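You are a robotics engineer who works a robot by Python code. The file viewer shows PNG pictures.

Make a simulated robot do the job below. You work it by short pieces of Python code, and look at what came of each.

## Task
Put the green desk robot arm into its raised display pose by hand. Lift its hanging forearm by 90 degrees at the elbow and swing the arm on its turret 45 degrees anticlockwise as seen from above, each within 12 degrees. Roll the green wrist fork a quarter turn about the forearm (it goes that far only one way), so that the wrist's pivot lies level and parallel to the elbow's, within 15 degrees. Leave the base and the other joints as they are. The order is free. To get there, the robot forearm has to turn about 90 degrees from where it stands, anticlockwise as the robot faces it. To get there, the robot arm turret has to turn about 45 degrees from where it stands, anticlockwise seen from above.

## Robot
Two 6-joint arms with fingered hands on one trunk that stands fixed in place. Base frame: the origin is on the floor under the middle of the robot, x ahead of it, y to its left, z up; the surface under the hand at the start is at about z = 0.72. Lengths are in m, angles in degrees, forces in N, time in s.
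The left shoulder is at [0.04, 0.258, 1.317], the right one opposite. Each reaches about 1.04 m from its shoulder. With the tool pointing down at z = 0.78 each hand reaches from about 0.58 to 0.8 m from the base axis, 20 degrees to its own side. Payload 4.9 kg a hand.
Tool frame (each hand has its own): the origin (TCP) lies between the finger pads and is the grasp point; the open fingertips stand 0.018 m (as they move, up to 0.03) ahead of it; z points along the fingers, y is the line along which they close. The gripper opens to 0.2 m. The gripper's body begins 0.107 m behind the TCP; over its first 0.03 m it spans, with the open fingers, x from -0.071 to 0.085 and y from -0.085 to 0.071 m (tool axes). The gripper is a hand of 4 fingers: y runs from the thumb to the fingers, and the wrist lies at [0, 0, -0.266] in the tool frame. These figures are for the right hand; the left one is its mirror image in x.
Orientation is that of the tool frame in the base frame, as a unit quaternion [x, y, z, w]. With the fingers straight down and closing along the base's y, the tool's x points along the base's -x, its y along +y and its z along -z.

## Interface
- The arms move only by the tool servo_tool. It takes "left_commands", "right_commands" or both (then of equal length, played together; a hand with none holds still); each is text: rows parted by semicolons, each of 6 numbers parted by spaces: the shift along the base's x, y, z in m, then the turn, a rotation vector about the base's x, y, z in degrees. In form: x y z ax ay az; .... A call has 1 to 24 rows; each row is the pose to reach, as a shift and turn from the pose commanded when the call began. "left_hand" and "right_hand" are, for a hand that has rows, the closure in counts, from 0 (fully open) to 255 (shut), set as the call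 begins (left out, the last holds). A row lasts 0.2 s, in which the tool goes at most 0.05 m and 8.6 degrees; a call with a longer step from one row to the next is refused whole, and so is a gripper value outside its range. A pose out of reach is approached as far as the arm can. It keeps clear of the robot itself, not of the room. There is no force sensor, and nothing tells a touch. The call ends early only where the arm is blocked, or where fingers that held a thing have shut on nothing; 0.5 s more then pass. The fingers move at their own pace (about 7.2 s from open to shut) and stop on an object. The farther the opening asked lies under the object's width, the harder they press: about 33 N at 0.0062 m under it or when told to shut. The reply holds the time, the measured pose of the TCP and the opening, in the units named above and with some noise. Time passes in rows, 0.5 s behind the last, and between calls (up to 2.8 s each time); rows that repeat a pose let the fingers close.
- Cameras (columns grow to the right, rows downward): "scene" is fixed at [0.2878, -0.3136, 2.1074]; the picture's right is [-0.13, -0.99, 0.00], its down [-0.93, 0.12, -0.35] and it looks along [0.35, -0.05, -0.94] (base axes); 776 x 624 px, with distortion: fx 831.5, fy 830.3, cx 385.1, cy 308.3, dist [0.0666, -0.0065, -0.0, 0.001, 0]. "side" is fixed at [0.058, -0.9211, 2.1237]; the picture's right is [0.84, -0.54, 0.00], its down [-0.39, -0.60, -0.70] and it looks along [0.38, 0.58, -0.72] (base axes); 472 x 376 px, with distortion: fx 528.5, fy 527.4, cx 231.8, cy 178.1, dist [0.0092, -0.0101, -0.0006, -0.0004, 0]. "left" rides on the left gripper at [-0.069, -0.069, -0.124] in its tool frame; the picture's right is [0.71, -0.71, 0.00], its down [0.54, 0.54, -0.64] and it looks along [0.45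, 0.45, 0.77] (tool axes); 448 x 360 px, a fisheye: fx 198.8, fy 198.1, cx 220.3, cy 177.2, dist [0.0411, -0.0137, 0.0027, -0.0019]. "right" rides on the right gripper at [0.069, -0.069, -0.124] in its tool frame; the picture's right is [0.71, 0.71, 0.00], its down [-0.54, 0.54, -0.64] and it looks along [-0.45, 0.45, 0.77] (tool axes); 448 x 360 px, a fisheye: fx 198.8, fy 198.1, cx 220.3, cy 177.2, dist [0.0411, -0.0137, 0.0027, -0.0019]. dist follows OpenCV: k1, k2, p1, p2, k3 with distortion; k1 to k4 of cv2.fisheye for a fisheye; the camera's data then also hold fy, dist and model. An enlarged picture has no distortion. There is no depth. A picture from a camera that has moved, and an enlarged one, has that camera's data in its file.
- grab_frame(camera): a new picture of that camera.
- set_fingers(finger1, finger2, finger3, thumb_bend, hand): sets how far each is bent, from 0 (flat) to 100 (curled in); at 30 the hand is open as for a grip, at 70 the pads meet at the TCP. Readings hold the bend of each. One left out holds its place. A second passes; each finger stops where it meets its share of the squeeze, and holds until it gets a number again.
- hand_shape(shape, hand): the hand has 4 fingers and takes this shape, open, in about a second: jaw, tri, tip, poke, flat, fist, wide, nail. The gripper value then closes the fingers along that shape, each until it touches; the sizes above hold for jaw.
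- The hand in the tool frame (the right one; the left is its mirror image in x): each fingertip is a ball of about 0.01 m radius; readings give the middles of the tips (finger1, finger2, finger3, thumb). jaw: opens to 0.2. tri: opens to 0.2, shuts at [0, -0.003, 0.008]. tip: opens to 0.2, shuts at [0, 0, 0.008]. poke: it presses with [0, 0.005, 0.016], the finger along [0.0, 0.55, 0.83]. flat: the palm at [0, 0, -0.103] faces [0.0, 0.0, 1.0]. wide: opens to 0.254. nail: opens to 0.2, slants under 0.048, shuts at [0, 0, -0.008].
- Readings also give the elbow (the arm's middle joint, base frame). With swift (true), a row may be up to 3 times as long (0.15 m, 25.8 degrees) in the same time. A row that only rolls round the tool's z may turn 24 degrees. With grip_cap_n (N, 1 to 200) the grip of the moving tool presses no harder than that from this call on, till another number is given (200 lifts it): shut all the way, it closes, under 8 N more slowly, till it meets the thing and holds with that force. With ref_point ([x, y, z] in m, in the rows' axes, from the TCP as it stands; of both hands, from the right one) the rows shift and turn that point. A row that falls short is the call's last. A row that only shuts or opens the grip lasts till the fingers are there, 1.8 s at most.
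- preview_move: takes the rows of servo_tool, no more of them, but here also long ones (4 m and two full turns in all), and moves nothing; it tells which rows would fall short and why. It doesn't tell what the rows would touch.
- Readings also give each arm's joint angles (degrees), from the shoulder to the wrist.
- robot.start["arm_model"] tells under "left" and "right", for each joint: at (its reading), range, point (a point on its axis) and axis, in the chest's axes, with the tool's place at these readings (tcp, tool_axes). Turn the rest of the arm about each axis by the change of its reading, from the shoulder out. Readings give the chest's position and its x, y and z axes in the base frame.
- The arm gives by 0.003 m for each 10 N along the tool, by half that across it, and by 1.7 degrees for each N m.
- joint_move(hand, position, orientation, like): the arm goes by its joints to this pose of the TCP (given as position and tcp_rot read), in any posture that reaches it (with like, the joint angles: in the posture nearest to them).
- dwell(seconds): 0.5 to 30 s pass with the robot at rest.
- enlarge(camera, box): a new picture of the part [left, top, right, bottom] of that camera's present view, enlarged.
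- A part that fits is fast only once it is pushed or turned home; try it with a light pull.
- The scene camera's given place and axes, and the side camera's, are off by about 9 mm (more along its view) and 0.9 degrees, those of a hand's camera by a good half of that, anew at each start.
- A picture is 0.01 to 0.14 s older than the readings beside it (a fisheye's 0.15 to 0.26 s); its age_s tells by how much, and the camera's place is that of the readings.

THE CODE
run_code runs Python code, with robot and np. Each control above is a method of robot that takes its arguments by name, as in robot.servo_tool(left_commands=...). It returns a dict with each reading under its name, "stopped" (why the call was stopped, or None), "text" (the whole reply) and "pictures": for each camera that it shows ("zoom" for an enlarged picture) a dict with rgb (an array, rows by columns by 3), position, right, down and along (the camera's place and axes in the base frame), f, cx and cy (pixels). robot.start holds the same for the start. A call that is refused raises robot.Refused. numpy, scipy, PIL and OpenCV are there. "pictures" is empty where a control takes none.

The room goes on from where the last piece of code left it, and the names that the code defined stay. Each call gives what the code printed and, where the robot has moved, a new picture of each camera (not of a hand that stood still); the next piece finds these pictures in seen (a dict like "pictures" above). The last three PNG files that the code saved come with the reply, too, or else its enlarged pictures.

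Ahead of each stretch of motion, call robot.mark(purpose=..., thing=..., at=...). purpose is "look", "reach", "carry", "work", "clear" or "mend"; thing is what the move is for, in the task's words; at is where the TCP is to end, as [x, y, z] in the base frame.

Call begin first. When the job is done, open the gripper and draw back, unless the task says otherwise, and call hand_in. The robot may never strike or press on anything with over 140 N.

Request:
begin()

```text
The code runs in /workdir/runs/start0.
clock: 0.0
left_position: [0.3287, 0.3635, 1.29]
left_tcp_rot: [-0.001, 1.0, -0.001, 0.0]
left_finger_gap: 0.1998
left_shape: jaw
left_bend: [30.0, 30.0, 30.0, 30.0]
left_fingertips: [[-0.1095, 0.0002, 0.0088], [-0.0001, 0.1096, 0.0082], [0.1098, 0.0, 0.0082], [0.0007, -0.1107, 0.0075]]
left_joint angles: [24.0, 133.8, 0.0, 129.4, -73.4, 102.6, -94.6]
left_elbow: [-0.0346, 0.5306, 1.5656]
right_position: [0.4055, -0.461, 1.292]
right_tcp_rot: [0.255, 0.967, 0.0, 0.0]
right_finger_gap: 0.1999
right_shape: jaw
right_bend: [30.0, 30.0, 30.0, 30.0]
right_fingertips: [[0.1092, 0.0002, 0.008], [0.0003, 0.1093, 0.0088], [-0.1086, 0.0007, 0.0081], [-0.0005, -0.1098, 0.0079]]
right_joint angles: [13.9, 125.3, 0.0, 112.8, -87.9, 109.9, 102.5]
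right_elbow: [0.0165, -0.5629, 1.5351]
chest position: [0.0004, 0.0005, 1.3173]
chest axes: [[1.0, 0.0, 0.0], [0.0, 1.0, 0.0], [0.0, 0.0, 1.0]]
at 0 s; pictures: scene, right, left, side
```

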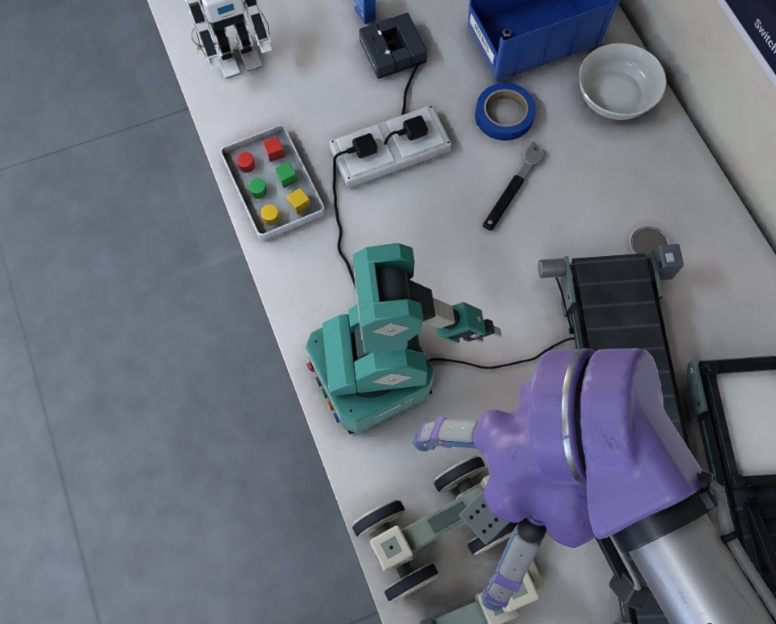

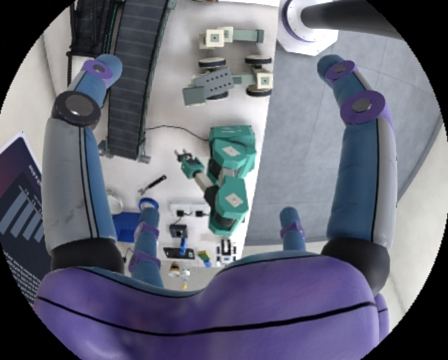

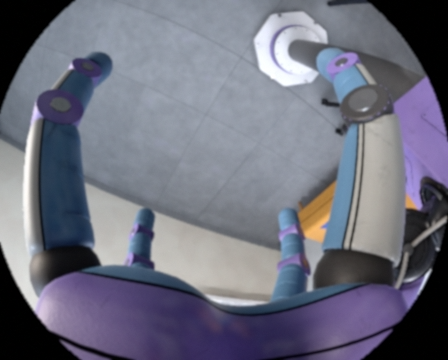

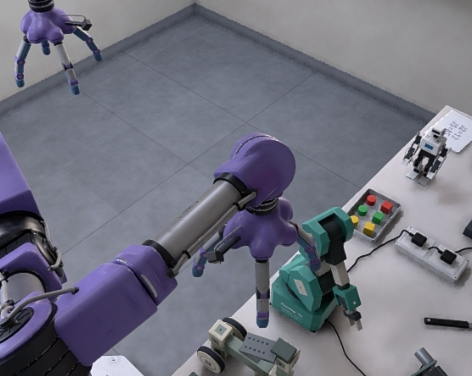

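```python
from PIL import Image
import cv2, json
print(robot.start.keys())
print(json.dumps(robot.start['arm_model'],default=lambda a: np.array(a).tolist()))
for k,p in robot.start['pictures'].items():
    print(k,{a:(b if a!='rgb' else b.shape) for a,b in p.items()})
z1=robot.enlarge(camera='scene',box=[290,225,520,445]); z1=z1['pictures']
print(z1.keys())
z2=robot.enlarge(camera='side',box=[255,195,395,345])['pictures']
z3=robot.enlarge(camera='right',box=[160,115,280,245])['pictures']
for z in (z1,z2,z3):
    print({a:(b if a!='rgb' else b.shape) for a,b in z['zoom'].items()})
```

```text
dict_keys(['stopped', 'text', 'clock', 'left_position', 'left_tcp_rot', 'left_finger_gap', 'left_shape', 'left_bend', 'left_fingertips', 'left_joint angles', 'left_elbow', 'right_position', 'right_tcp_rot', 'right_finger_gap', 'right_shape', 'right_bend', 'right_fingertips', 'right_joint angles', 'right_elbow', 'chest position', 'chest axes', 'pictures', 'arm_model'])
{"left": {"at": [24.03, 133.77, 0.0, 129.41, -73.43, 102.59, -94.57], "range": [[-66.0, 170.0], [-23.0, 147.0], [0.0, 0.0], [2.0, 144.0], [-164.0, 164.0], [-164.0, 164.0], [-172.0, 172.0]], "point": [[0.04, 0.1816, 0.0], [0.04, 0.2581, 0.0], [0.0085, 0.3389, 0.0707], [-0.0352, 0.5276, 0.2491], [0.0893, 0.4875, 0.2626], [0.3286, 0.3634, 0.2391], [0.3286, 0.3634, 0.1841]], "axis": [[0.0, -1.0, 0.0], [0.9134, 0.0, 0.4072], [0.0, 0.0, 0.0], [0.294, 0.6918, -0.6596], [-0.8845, 0.4585, 0.0866], [-0.0691, 0.8632, 0.5002], [-0.0001, 0.0, 1.0]], "slides": [false, false, false, false, false, false, false], "tcp": [0.3286, 0.3634, -0.0266], "tool_axes": [[-1.0, -0.0001, -0.0001], [-0.0001, 1.0, 0.0], [0.0001, 0.0, -1.0]]}, "right": {"at": [13.94, 125.29, 0.0, 112.77, -87.87, 109.89, 102.48], "range": [[-66.0, 170.0], [-23.0, 147.0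], [0.0, 0.0], [2.0, 144.0], [-164.0, 164.0], [-164.0, 164.0], [-172.0, 172.0]], "point": [[0.04, -0.1817, 0.0], [0.04, -0.2581, 0.0], [0.0244, -0.3495, 0.0628], [0.0199, -0.5627, 0.2171], [0.1488, -0.5471, 0.2378], [0.4054, -0.4617, 0.2391], [0.4054, -0.4617, 0.1841]], "axis": [[0.0, -1.0, 0.0], [-0.9706, 0.0, -0.2409], [0.0, 0.0, 0.0], [-0.1966, 0.5777, 0.7922], [0.9488, 0.316, 0.005], [0.2541, 0.8279, -0.5], [0.0, 0.0002, -1.0]], "slides": [false, false, false, false, false, false, false], "tcp": [0.4054, -0.4616, -0.0266], "tool_axes": [[-0.87, 0.4931, 0.0001], [0.4931, 0.87, 0.0002], [0.0, 0.0002, -1.0]]}}
scene {'position': array([ 0.2878, -0.3136,  2.1074]), 'right': array([-0.1327, -0.9912,  0.    ]), 'down': array([-0.9267,  0.1241, -0.3548]), 'along': array([ 0.3516, -0.0471, -0.935 ]), 'f': 831.5, 'cx': 385.1, 'cy': 308.3, 'fy': 830.3, 'dist': array([ 0.0666, -0.0065, -0.    ,  0.001 ,  0.    ]), 'model': 'radial', 'age_s': 0.028, 'rgb': (624, 776, 3)}
right {'position': array([ 0.3114, -0.4877,  1.4139]), 'right': array([-2.655e-01,  9.641e-01,  3.000e-04]), 'down': array([0.7376, 0.203 , 0.644 ]), 'along': array([ 0.6208,  0.1712, -0.7651]), 'f': 198.8, 'cx': 220.3, 'cy': 177.2, 'fy': 198.1, 'dist': array([ 0.0411, -0.0137,  0.0027, -0.0019]), 'model': 'fisheye', 'age_s': 0.193, 'rgb': (360, 448, 3)}
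left {'position': array([0.3982, 0.2949, 1.4142]), 'right': array([-7.069e-01, -7.073e-01,  7.000e-04]), 'down': array([-0.5412,  0.5415,  0.6433]), 'along': array([-0.4554,  0.4544, -0.7656]), 'f': 198.8, 'cx': 220.3, 'cy': 177.2, 'fy': 198.1, 'dist': array([ 0.0411, -0.0137,  0.0027, -0.0019]), 'model': 'fisheye', 'age_s': 0.208, 'rgb': (360, 448, 3)}
side {'position': array([ 0.058 , -0.9211,  2.1237]), 'right': array([ 0.8411, -0.5409,  0.    ]), 'down': array([-0.3888, -0.6046, -0.6952]), 'along': array([ 0.376 ,  0.5847, -0.7189]), 'f': 528.5, 'cx': 231.8, 'cy': 178.1, 'fy': 527.4, 'dist': array([ 0.0092, -0.0101, -0.0006, -0.0004,  0.    ]), 'model': 'radial', 'age_s': 0.035, 'rgb': (376, 472, 3)}
dict_keys(['zoom'])
{'position': array([ 0.2878, -0.3136,  2.1074]), 'right': array([-0.1327, -0.9912,  0.    ]), 'down': array([-0.9267,  0.1241, -0.3548]), 'along': array([ 0.3516, -0.0471, -0.935 ]), 'f': 2375.4, 'cx': 331.5, 'cy': 238.0, 'age_s': 0.028, 'rgb': (628, 776, 3)}
{'position': array([ 0.058 , -0.9211,  2.1237]), 'right': array([ 0.8411, -0.5409,  0.    ]), 'down': array([-0.3888, -0.6046, -0.6952]), 'along': array([ 0.376 ,  0.5847, -0.7189]), 'f': 1323.4, 'cx': 2.5, 'cy': -42.5, 'age_s': 0.035, 'rgb': (376, 472, 3)}
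{'position': array([ 0.3114, -0.4877,  1.4139]), 'right': array([-2.655e-01,  9.641e-01,  3.000e-04]), 'down': array([0.7376, 0.203 , 0.644 ]), 'along': array([ 0.6208,  0.1712, -0.7651]), 'f': 641.6, 'cx': 224.8, 'cy': 213.6, 'age_s': 0.193, 'rgb': (448, 448, 3)}
at 0 s; pictures: 002_zoom.png, 003_zoom.png, 004_zoom.png
```

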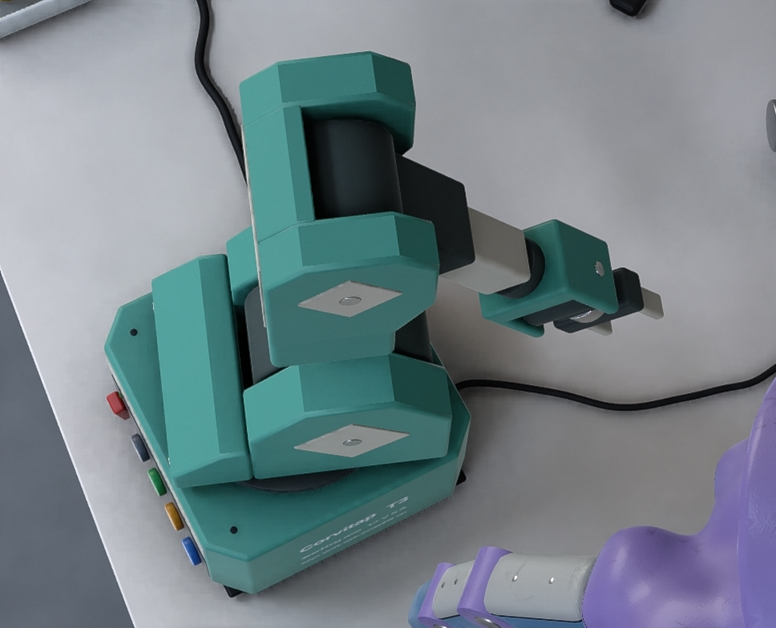

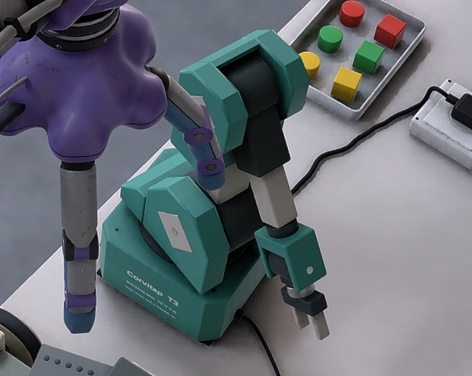

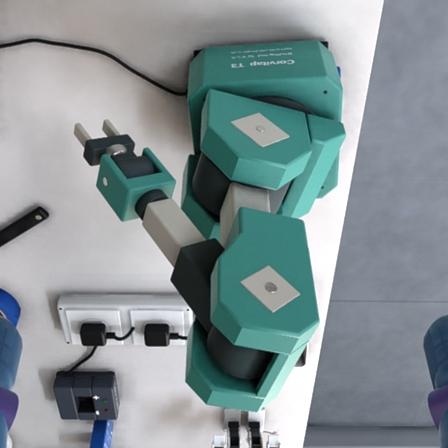

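```python
Z={}
Z['s1']=z1['zoom'];Z['d1']=z2['zoom'];Z['r1']=z3['zoom']
Z['s2']=robot.enlarge(camera='scene',box=[400,270,520,370])['pictures']['zoom']
Z['d2']=robot.enlarge(camera='side',box=[305,255,385,335])['pictures']['zoom']
Z['r2']=robot.enlarge(camera='right',box=[165,140,225,200])['pictures']['zoom']
def save(p,name,s=2):
    im=Image.fromarray(p['rgb'] if isinstance(p,dict) else p)
    im.resize((int(im.width*s),int(im.height*s)),Image.LANCZOS).save(name)
save(Z['s2'],'a.png',1.5);save(Z['d2'],'b.png',2);save(Z['r2'],'c.png',2)
for k in Z: print(k,Z[k]['rgb'].shape,Z[k]['f'])
```

```text
s1 (628, 776, 3) 2375.4
d1 (376, 472, 3) 1323.4
r1 (448, 448, 3) 641.6
s2 (628, 776, 3) 5219.4
d2 (376, 472, 3) 2480.2
r2 (448, 448, 3) 1435.4
at 0 s; pictures: a.png, b.png, c.png
```

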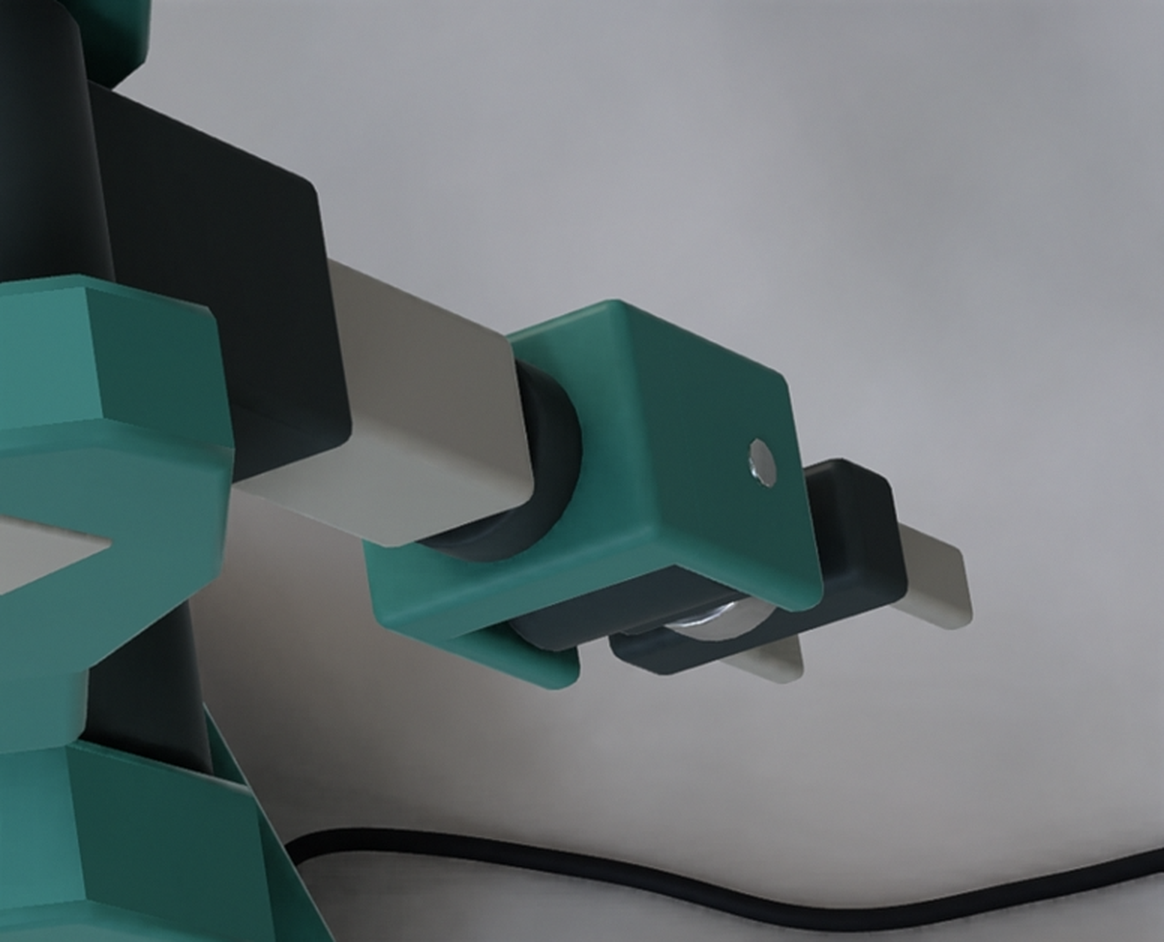

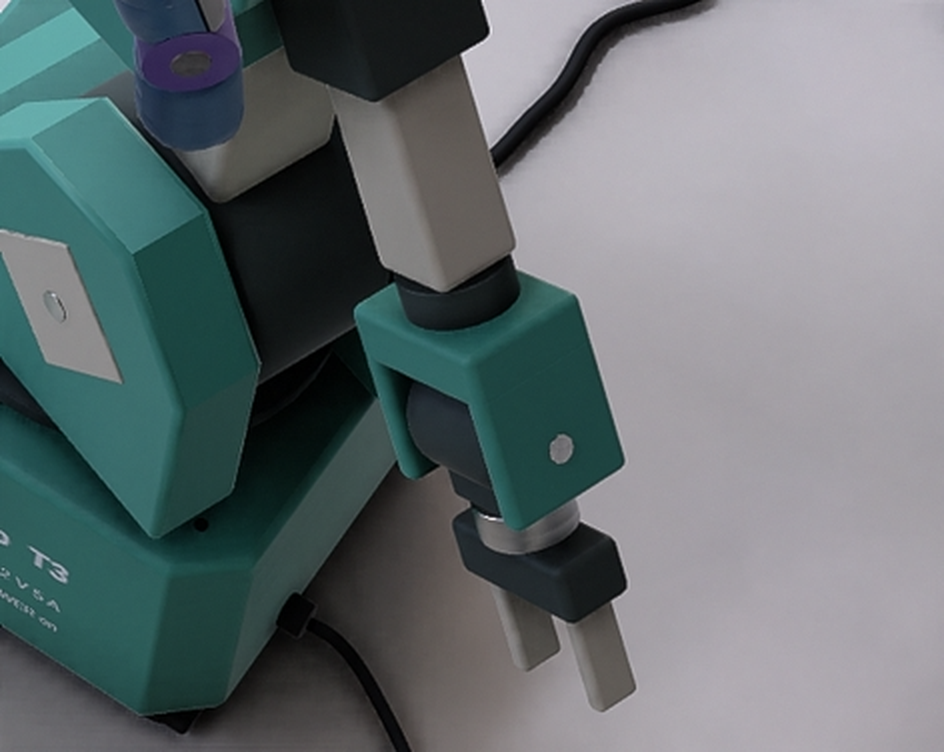

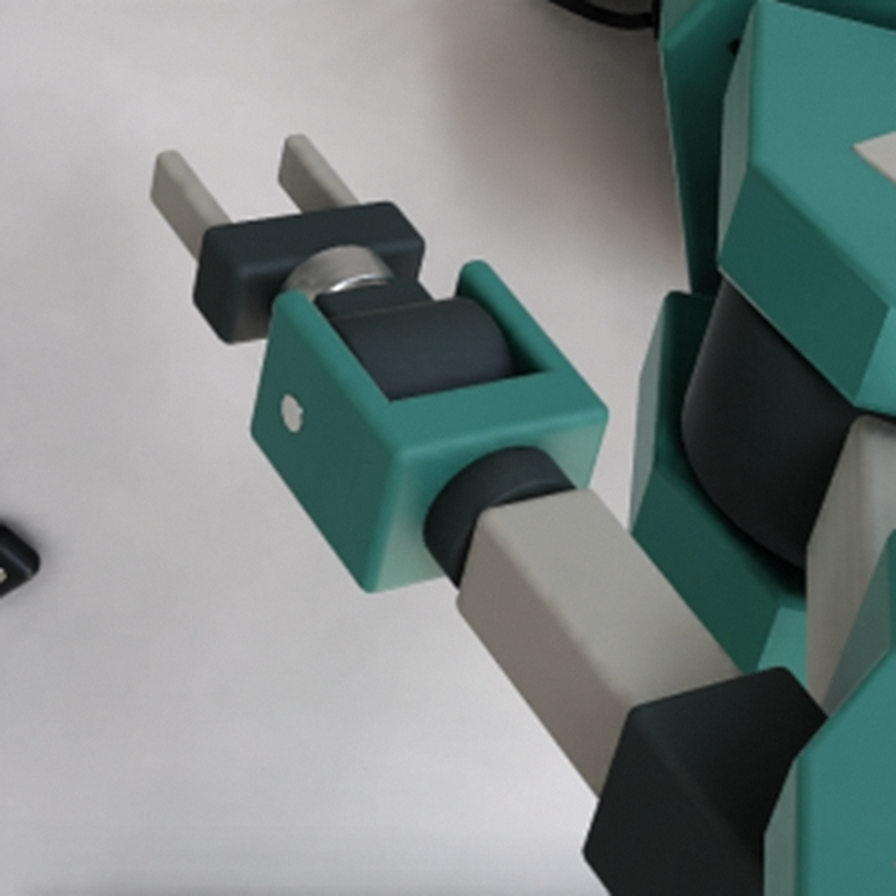

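```python
from scipy.spatial.transform import Rotation as Rot
from scipy.optimize import least_squares
np.set_printoptions(precision=4,suppress=True,linewidth=150)
def camR(p):
    M=np.array([p['right'],p['down'],p['along']]).T
    u,s,vt=np.linalg.svd(M); return u@vt
def proj(p,X,corr=None):
    R=camR(p); c=np.array(p['position'],float)
    if corr is not None:
        c=c+R@corr[:3]; R=R@Rot.from_rotvec(corr[3:]).as_matrix()
    Y=(np.atleast_2d(X)-c)@R
    m=p.get('model')
    x=Y[:,:2]/Y[:,2:]
    if m=='fisheye':
        r=np.linalg.norm(Y[:,:2],axis=1); th=np.arctan2(r,Y[:,2]); k=p['dist']
        td=th*(1+k[0]*th**2+k[1]*th**4+k[2]*th**6+k[3]*th**8)
        x=Y[:,:2]/r[:,None]*td[:,None]
    elif m=='radial':
        k=p['dist']; r2=(x**2).sum(1)
        f=1+k[0]*r2+k[1]*r2**2
        x=np.c_[x[:,0]*f+2*k[2]*x[:,0]*x[:,1]+k[3]*(r2+2*x[:,0]**2), x[:,1]*f+k[2]*(r2+2*x[:,1]**2)+2*k[3]*x[:,0]*x[:,1]]
    return np.c_[x[:,0]*p['f']+p['cx'],x[:,1]*p.get('fy',p['f'])+p['cy']]
for k in ('scene','side','right'): Z[{'scene':'s0','side':'d0','right':'r0'}[k]]=robot.start['pictures'][k]
SC={'s2':1.5,'d2':2,'r2':2}
obs={
'wpin':{'s2':(762,463),'d2':(561,448),'r2':(292,412)},
'f_t_on':{'s2':(652,532),'d2':(473,364),'r2':(395,447)},
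'f_t_of':{'s2':(619,299),'d2':(577,293),'r2':(368,592)},
'f_t_in':{'s2':(375,622),'d2':(354,312),'r2':(608,410)},
'f_b_on':{'s2':(822,604),'d2':(515,529),'r2':(280,294)},
'f_b_of':{'s2':(785,375),'d2':(625,462),'r2':(251,432)},
'g_on':{'s2':(533,497),'d2':(443,291),'r2':(483,512)},
'g_of':{'s2':(510,338),'d2':(515,247),'r2':(457,600)},
'b_on':{'s2':(351,440),'d2':(375,100),'r2':(631,710)},
'b_of':{'s2':(316,183),'d2':(490,35),'r2':(583,853)},
'tip_on':{'s2':(972,622),'d2':(603,712),'r2':(156,153)},
'spin':{'s1':(352,441),'d1':(174,231),'r1':(260,129)},
'epin':{'s1':(350,300),'r1':(271,288)},
'ed1':{'s1':(403,294),'r1':(241,284)},
'ed2':{'s1':(298,305),'r1':(301,293)},
'ed3':{'s1':(347,281),'r1':(274,313)},
'ed4':{'s1':(353,317),'r1':(268,265)},
'sd1':{'s1':(411,435),'r1':(231,122),'d1':(191,251)},
'sd2':{'s1':(293,447),'r1':(290,137),'d1':(158,211)},
'screw':{'s1':(234,530),'r1':(326,92),'d1':(117,229)},
}
def ray(p,uv,corr=None):
    R=camR(p); c=np.array(p['position'],float)
    if corr is not None:
        c=c+R@corr[:3]; R=R@Rot.from_rotvec(corr[3:]).as_matrix()
    K=np.array([[p['f'],0,p['cx']],[0,p.get('fy',p['f']),p['cy']],[0,0,1]])
    pt=np.array(uv,float).reshape(1,1,2)
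    if p.get('model')=='fisheye': x=cv2.fisheye.undistortPoints(pt,K,np.array(p['dist'],float)).ravel()
    elif p.get('model')=='radial': x=cv2.undistortPoints(pt,K,np.array(p['dist'],float)).ravel()
    else: x=np.array([(uv[0]-p['cx'])/p['f'],(uv[1]-p['cy'])/p['f']])
    d=R@np.r_[x,1]; return c,d/np.linalg.norm(d)
def uvof(k,uv): s=SC.get(k,1); return (np.array(uv,float)+.5)/s-.5
def tri(o,C=None):
    A=np.zeros((3,3));b=np.zeros(3)
    for k,uv in o.items():
        c,d=ray(Z[k],uvof(k,uv),None if C is None else C[k[0]]); P=np.eye(3)-np.outer(d,d);A+=P;b+=P@c
    return np.linalg.solve(A,b)
def bundle(obs):
    names=list(obs); X0=np.array([tri(obs[n]) for n in names])
    sig={'s':np.r_[.005,.005,.008,[np.radians(.55)]*3],'d':np.r_[.005,.005,.008,[np.radians(.55)]*3],'r':np.r_[.003,.003,.004,[np.radians(.3)]*3]}
    def res(v):
        C={'s':v[:6],'d':v[6:12],'r':v[12:18]};X=v[18:].reshape(-1,3);r=[C[k]/sig[k] for k in C]
        for n,x in zip(names,X):
            for k,uv in obs[n].items():
                p=Z[k];dist=np.linalg.norm(x-p['position'])
                r.append((proj(p,x,C[k[0]])[0]-uvof(k,uv))/p['f']*dist/0.0008)
        return np.concatenate(r)
    s=least_squares(res,np.r_[np.zeros(18),X0.ravel()],loss='soft_l1',f_scale=2)
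    v=s.x; C={'s':v[:6],'d':v[6:12],'r':v[12:18]}
    print('rms',np.sqrt((s.fun[18:]**2).mean()),'max',abs(s.fun[18:]).max())
    for k in C: print(k,C[k][:3],np.degrees(C[k][3:]))
    return C,dict(zip(names,v[18:].reshape(-1,3)))
C,P=bundle(obs)
for n in P: print(n,P[n],tri(obs[n]))
Z['s3']=robot.enlarge(camera='scene',box=[210,90,560,260])['pictures']['zoom']
Z['d3']=robot.enlarge(camera='side',box=[340,180,472,340])['pictures']['zoom']
Z['r3']=robot.enlarge(camera='right',box=[125,160,225,260])['pictures']['zoom']
save(Z['s3'],'a.png',1.5);save(Z['d3'],'b.png',2);save(Z['r3'],'c.png',2)
SC.update(s3=1.5,d3=2,r3=2)
```

```text
rms 0.32412839267301574 max 0.8156507888320642
s [-0.0035  0.0004  0.0068] [ 0.013  -0.3245 -0.1002]
d [-0.0015  0.0016 -0.0036] [-0.1572 -0.0324  0.4102]
r [-0.0009  0.0008 -0.0011] [-0.0224  0.0757 -0.0412]
wpin [ 0.6957 -0.4992  0.9315] [ 0.6882 -0.5025  0.9493]
f_t_on [ 0.6782 -0.4767  0.9581] [ 0.6709 -0.4804  0.9753]
f_t_of [ 0.7153 -0.4765  0.9613] [ 0.708  -0.4801  0.9774]
f_t_in [ 0.6781 -0.4347  0.9297] [ 0.6702 -0.4394  0.9488]
f_b_on [ 0.6751 -0.5066  0.9193] [ 0.6676 -0.5099  0.9382]
f_b_of [ 0.7146 -0.5074  0.918 ] [ 0.707  -0.5106  0.9358]
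g_on [ 0.6831 -0.4577  0.966 ] [ 0.6758 -0.4618  0.9829]
g_of [ 0.7092 -0.4581  0.9652] [ 0.7019 -0.4621  0.9814]
b_on [ 0.6764 -0.4256  1.0221] [ 0.6698 -0.43    1.0366]
b_of [ 0.7169 -0.4263  1.0216] [ 0.7104 -0.4304  1.035 ]
tip_on [ 0.6888 -0.5415  0.858 ] [ 0.6807 -0.5441  0.879 ]
spin [ 0.6367 -0.3611  0.8721] [ 0.6281 -0.3682  0.896 ]
epin [ 0.6438 -0.3601  1.0816] [ 0.6374 -0.3662  1.0893]
ed1 [ 0.6424 -0.3842  1.0849] [ 0.636  -0.3899  1.0925]
ed2 [ 0.6447 -0.3361  1.0802] [ 0.6384 -0.3425  1.0878]
ed3 [ 0.6447 -0.3589  1.1052] [ 0.6387 -0.3648  1.1119]
ed4 [ 0.6435 -0.3615  1.0577] [ 0.6368 -0.3676  1.0665]
sd1 [ 0.6347 -0.3923  0.8758] [ 0.6261 -0.3986  0.8996]
sd2 [ 0.6387 -0.3293  0.8697] [ 0.6301 -0.3372  0.8935]
screw [ 0.6142 -0.2916  0.8038] [ 0.6053 -0.3012  0.8318]
at 0 s; pictures: a.png, b.png, c.png
```

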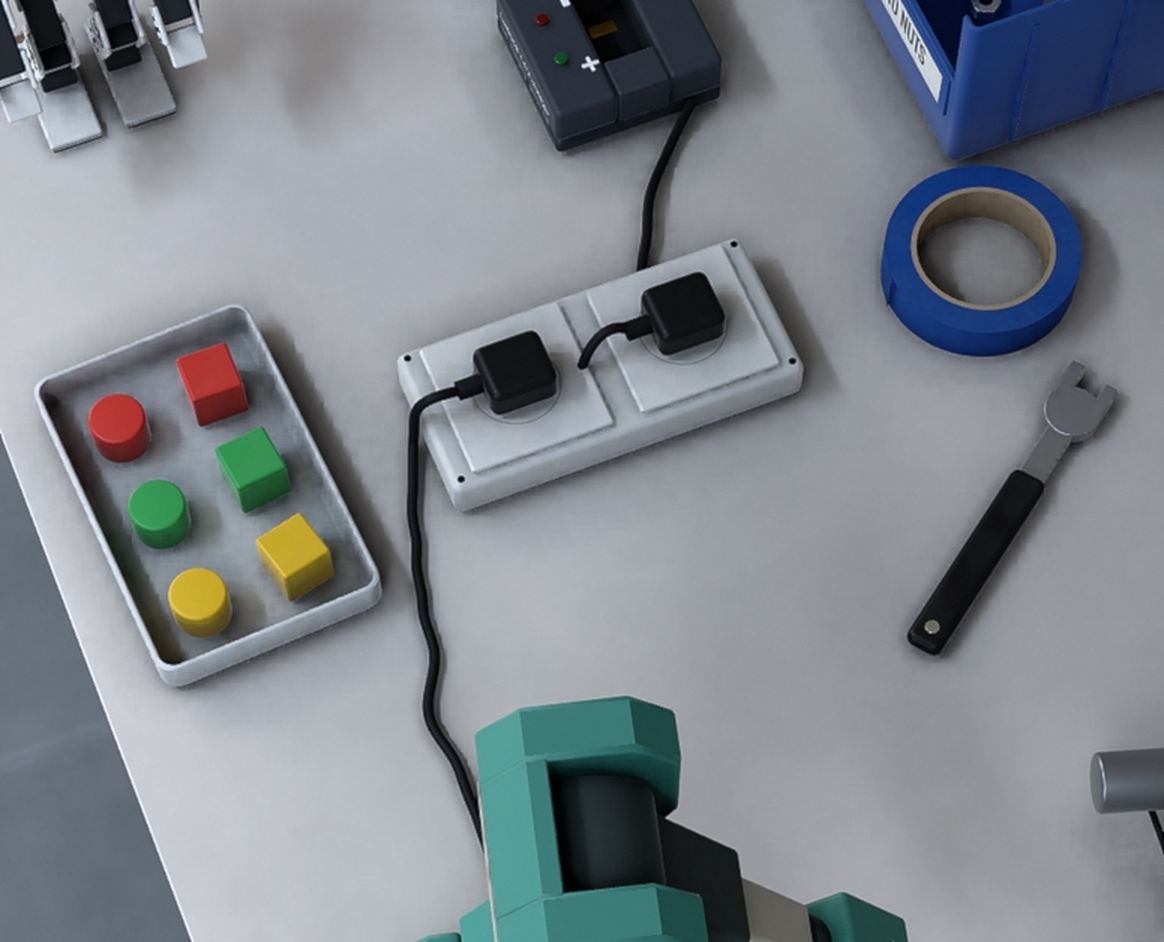

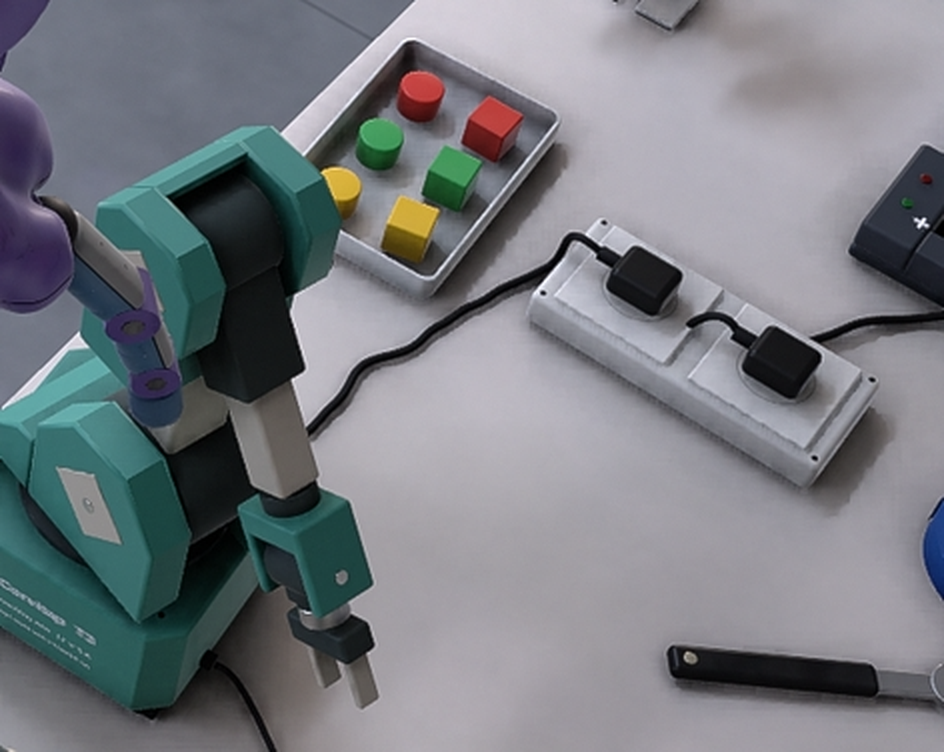

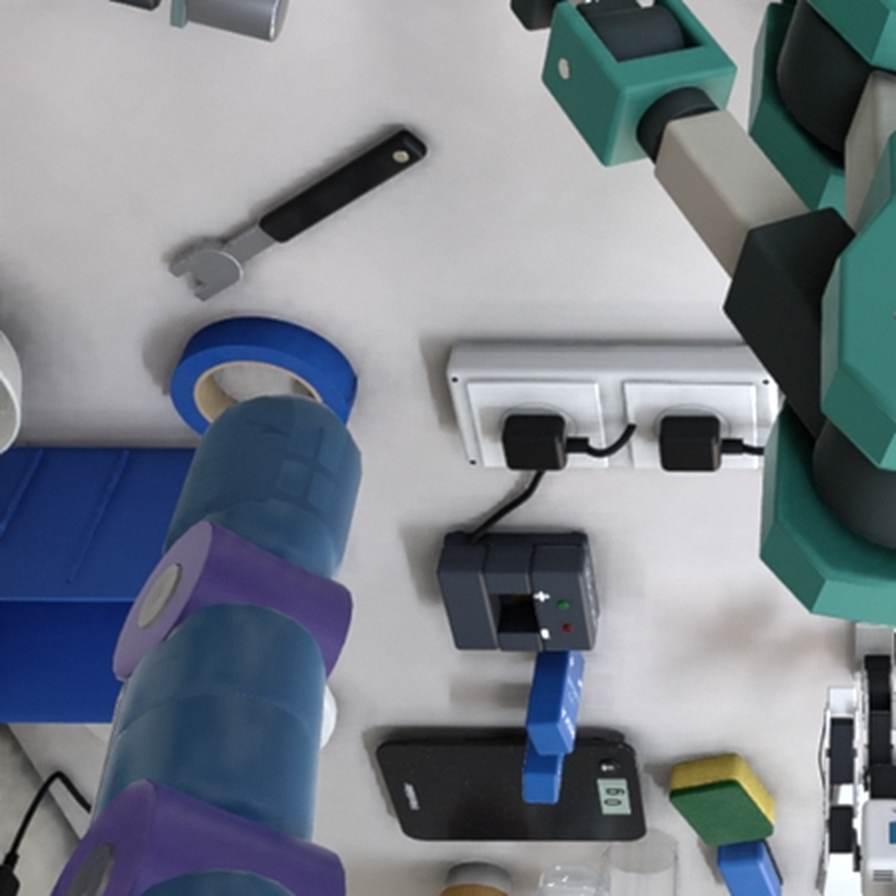

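```python
obs.update({
'wrench':{'s3':(932,627),'d3':(691,658),'r3':(401,156)},
'ps1':{'s3':(792,360),'d3':(815,458),'r3':(455,379)},
'ps2':{'s3':(734,244),'d3':(872,379),'r3':(473,462)},
'ps3':{'s3':(461,479),'d3':(543,293),'r3':(765,382)},
'ps4':{'s3':(407,358),'d3':(603,222)},
'ledr':{'s3':(542,19),'d3':(926,179),'r3':(567,628)},
'ledg':{'s3':(561,59),'d3':(907,202),'r3':(563,605)},
'plus':{'s3':(590,64),'d3':(922,223),'r3':(541,596)},
'cylr':{'s3':(117,421),'d3':(421,88)},
'cylg':{'s3':(157,506),'d3':(380,136)},
})
C,P=bundle(obs)
for n in P: print(n,P[n])
Z['s4']=robot.enlarge(camera='scene',box=[295,300,445,440])['pictures']['zoom']
Z['d4']=robot.enlarge(camera='side',box=[265,245,350,340])['pictures']['zoom']
Z['r4']=robot.enlarge(camera='right',box=[200,118,265,183])['pictures']['zoom']
save(Z['s4'],'a.png',1.5);save(Z['d4'],'b.png',2);save(Z['r4'],'c.png',2)
SC.update(s4=1.5,d4=2,r4=2)
```

```text
rms 0.2835046845406205 max 0.75481895516507
s [-0.0041 -0.0014  0.0104] [-0.1125 -0.3195 -0.1368]
d [-0.0055  0.0021 -0.0043] [-0.1013  0.0707  0.3953]
r [-0.0016  0.0011 -0.0011] [-0.002   0.2401 -0.0962]
wpin [ 0.6948 -0.4982  0.9324]
f_t_on [ 0.6772 -0.4757  0.959 ]
f_t_of [ 0.7143 -0.4755  0.9621]
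f_t_in [ 0.677  -0.4338  0.9309]
f_b_on [ 0.6743 -0.5056  0.9201]
f_b_of [ 0.7137 -0.5063  0.9188]
g_on [ 0.6821 -0.4568  0.967 ]
g_of [ 0.7081 -0.4571  0.9662]
b_on [ 0.6753 -0.4248  1.0232]
b_of [ 0.7158 -0.4254  1.0226]
tip_on [ 0.688  -0.5403  0.8587]
spin [ 0.6355 -0.3604  0.8738]
epin [ 0.6432 -0.3596  1.082 ]
ed1 [ 0.6418 -0.3836  1.0852]
ed2 [ 0.644  -0.3356  1.0807]
ed3 [ 0.6441 -0.3583  1.1056]
ed4 [ 0.6428 -0.3609  1.0583]
sd1 [ 0.6336 -0.3916  0.8773]
sd2 [ 0.6374 -0.3288  0.8716]
screw [ 0.6128 -0.2913  0.8061]
wrench [ 0.9537 -0.5842  0.7185]
ps1 [ 1.123  -0.5314  0.7335]
ps2 [ 1.2038 -0.5102  0.7343]
ps3 [ 1.0713 -0.3367  0.734 ]
ps4 [ 1.1529 -0.3148  0.734 ]
ledr [ 1.3659 -0.4189  0.7463]
ledg [ 1.3352 -0.4263  0.7477]
plus [ 1.3316 -0.4434  0.745 ]
cylr [ 1.1352 -0.1481  0.7318]
cylg [ 1.0777 -0.1663  0.7314]
at 0 s; pictures: a.png, b.png, c.png
```

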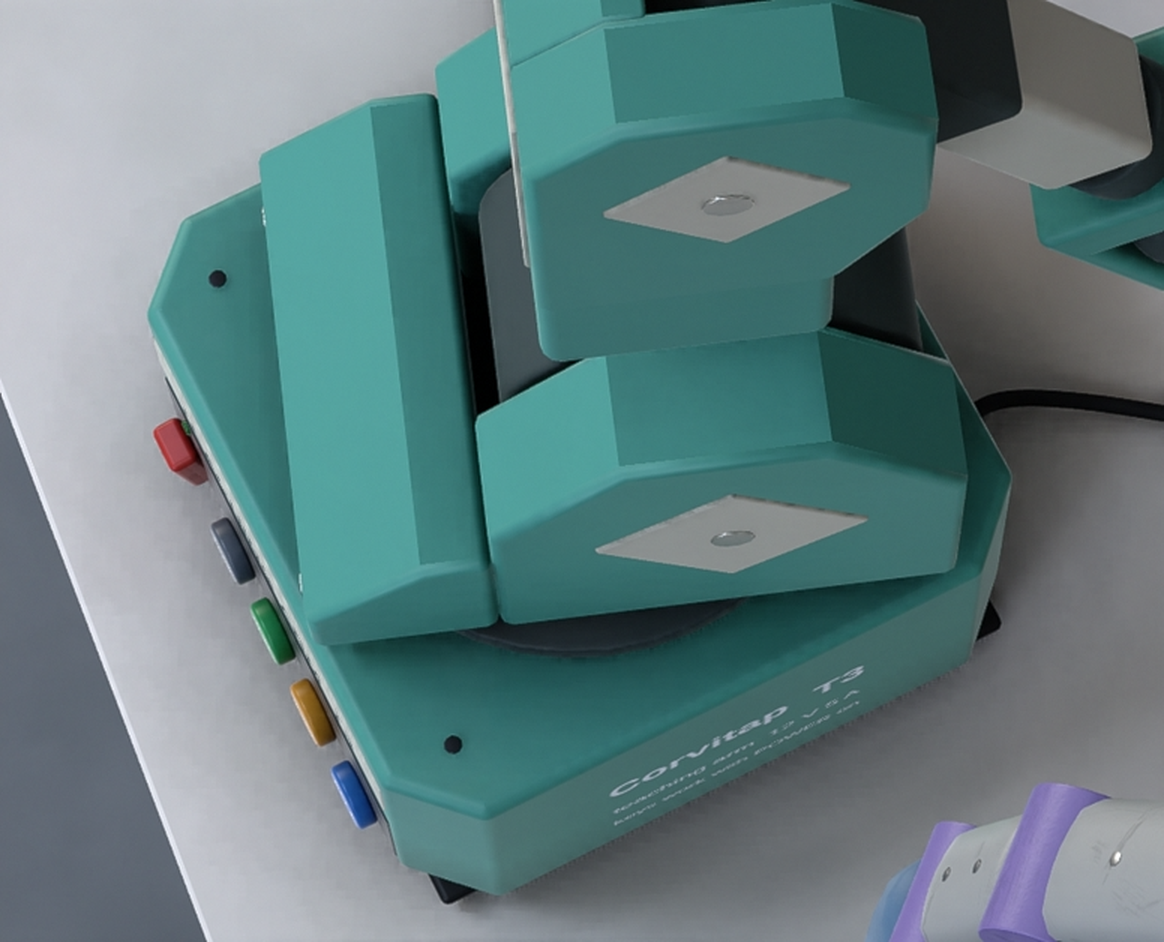

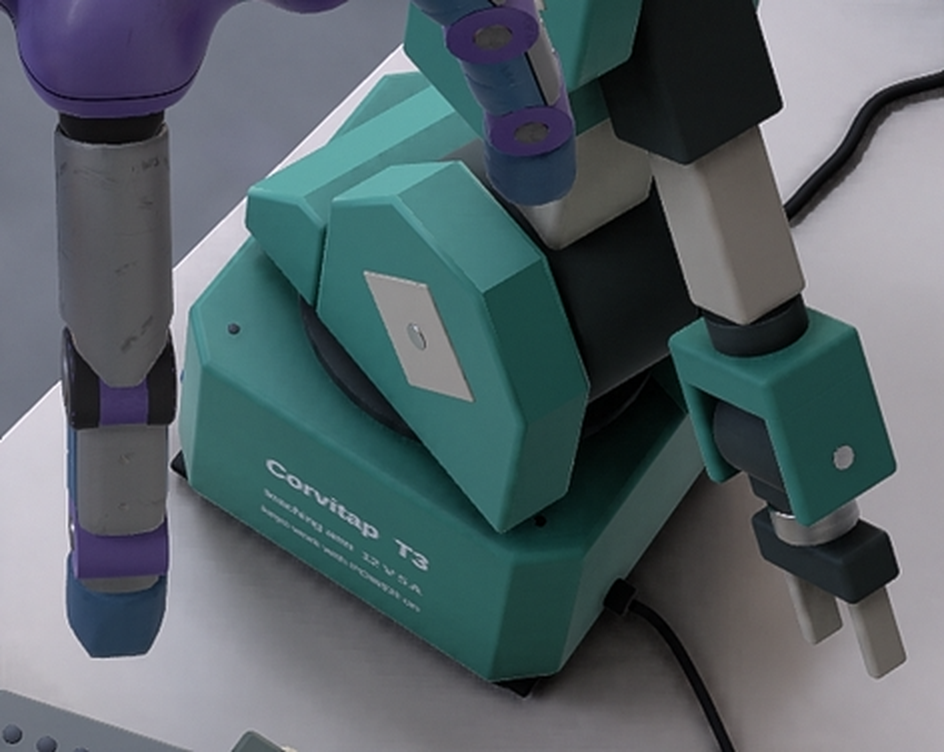

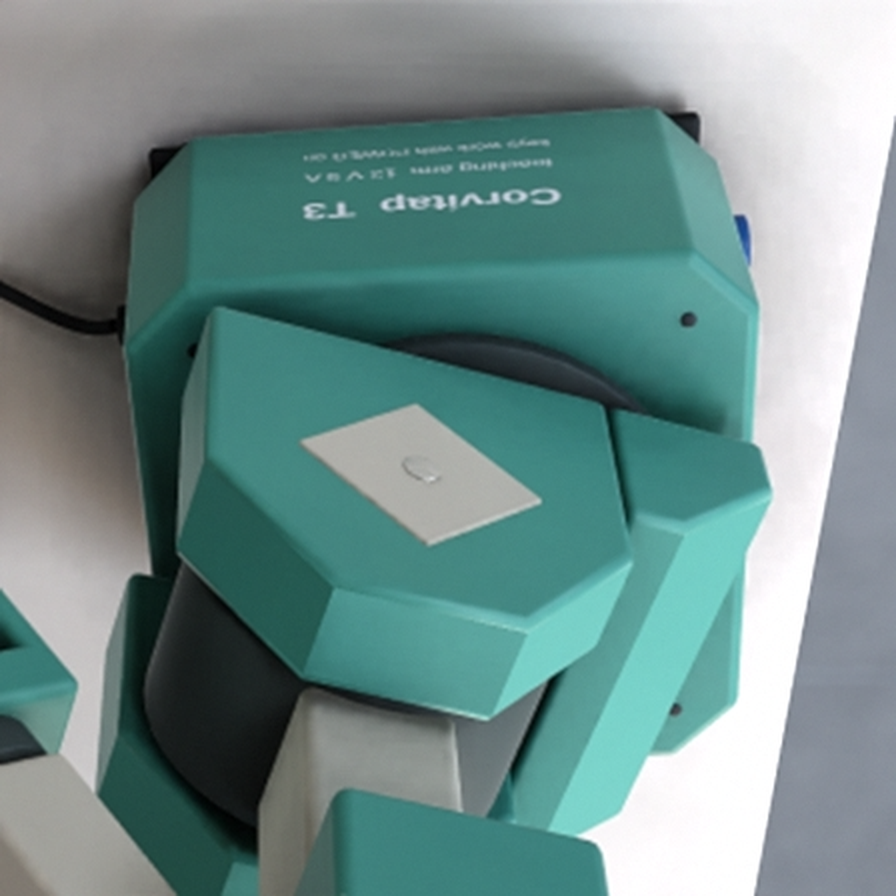

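```python
obs.update({
'screw':{'s4':(453,744),'d4':(233,328),'r4':(688,319)},
'screw2':{'s4':(217,279),'r4':(675,710)},
'screw3':{'d4':(541,521),'r4':(192,351)},
'foot1':{'s4':(449,904),'d4':(169,466),'r4':(699,113)},
'foot2':{'s4':(1001,627),'d4':(525,697),'r4':(151,148)},
'spin':{'s4':(732,538),'d4':(416,337),'r4':(421,468)},
'sd1':{'s4':(868,520),'d4':(472,402),'r4':(301,441)},
'sd2':{'s4':(595,550),'d4':(363,272),'r4':(542,499)},
'sd3':{'s4':(731,495),'d4':(426,285),'r4':(429,544)},
'sd4':{'s4':(734,573),'d4':(409,385),'r4':(416,404)},
'epin':{'s4':(728,204),'r1':(271,288)},
})
C,P=bundle(obs)
for n in P: print(n,P[n])
def toolR(r,h='right'): return Rot.from_quat(r[h+'_tcp_rot']).as_matrix()
def tips(r,h='right'): return np.array(r[h+'_position'])+np.array(r[h+'_fingertips'])@toolR(r,h).T
S0=robot.start
Z['s5']=robot.enlarge(camera='scene',box=[390,400,610,620])['pictures']['zoom']
Z['d5']=robot.enlarge(camera='side',box=[180,215,335,340])['pictures']['zoom']
Z['d6']=robot.enlarge(camera='side',box=[0,10,120,105])['pictures']['zoom']
def over(p,pts,name,s=2,corr=None,rad=0.0,lines=()):
    im=cv2.resize(p['rgb'],None,fx=s,fy=s,interpolation=cv2.INTER_CUBIC).copy()
    for x in pts:
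        u=(proj(p,x,corr)[0]+.5)*s-.5
        if abs(u).max()>1e4: continue
        cv2.circle(im,tuple(int(round(a)) for a in u),2,(255,0,0),-1)
        if rad: cv2.circle(im,tuple(int(round(a)) for a in u),int(rad*p['f']*s/((x-p['position'])@p['along'])),(255,255,0),1)
    for a,b in lines:
        u=(proj(p,np.linspace(a,b,8),corr)+.5)*s-.5
        if abs(u).max()>1e4: continue
        cv2.polylines(im,[np.round(u).astype(np.int32)],False,(255,0,0),1,cv2.LINE_AA)
    Image.fromarray(im).save(name)
over(Z['s5'],tips(S0),'a.png',1.5,C['s'],.01);over(Z['d5'],tips(S0),'b.png',2,C['d'],.01);over(Z['d6'],tips(S0,'left'),'c.png',2,C['d'],.01)
```

```text
rms 0.2480023875248536 max 0.7319189397045173
s [-0.0044 -0.0016  0.0101] [-0.0986 -0.3248 -0.1521]
d [-0.0057  0.0022 -0.004 ] [-0.1126  0.0965  0.3628]
r [-0.0017  0.0011 -0.0011] [ 0.008   0.2598 -0.0848]
wpin [ 0.6959 -0.4981  0.9308]
f_t_on [ 0.6783 -0.4756  0.9575]
f_t_of [ 0.7154 -0.4754  0.9607]
f_t_in [ 0.6781 -0.4336  0.9292]
f_b_on [ 0.6753 -0.5055  0.9185]
f_b_of [ 0.7149 -0.5063  0.9172]
g_on [ 0.6832 -0.4567  0.9655]
g_of [ 0.7092 -0.457   0.9647]
b_on [ 0.6763 -0.4246  1.0218]
b_of [ 0.7168 -0.4252  1.0213]
tip_on [ 0.6891 -0.5404  0.8569]
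spin [ 0.6367 -0.3602  0.8698]
epin [ 0.6435 -0.3594  1.0816]
ed1 [ 0.6426 -0.3833  1.0843]
ed2 [ 0.6448 -0.3352  1.0799]
ed3 [ 0.6449 -0.358   1.1048]
ed4 [ 0.6436 -0.3606  1.0573]
sd1 [ 0.6366 -0.3912  0.8706]
sd2 [ 0.6379 -0.3288  0.8691]
screw [ 0.6138 -0.2908  0.8032]
wrench [ 0.9555 -0.5843  0.7163]
ps1 [ 1.1251 -0.5314  0.7314]
ps2 [ 1.206  -0.5101  0.7323]
ps3 [ 1.0733 -0.3363  0.7319]
ps4 [ 1.1551 -0.3143  0.7317]
ledr [ 1.3684 -0.4186  0.7443]
ledg [ 1.3377 -0.426   0.7457]
plus [ 1.334  -0.4431  0.743 ]
cylr [ 1.1376 -0.1472  0.7292]
cylg [ 1.0799 -0.1655  0.7288]
screw2 [ 0.7366 -0.2469  0.8028]
screw3 [ 0.6568 -0.4147  0.8055]
foot1 [ 0.5953 -0.2836  0.7137]
foot2 [ 0.6488 -0.4313  0.7115]
sd3 [ 0.6376 -0.3598  0.9013]
sd4 [ 0.6366 -0.3606  0.8398]
at 0 s; pictures: a.png, b.png, c.png
```

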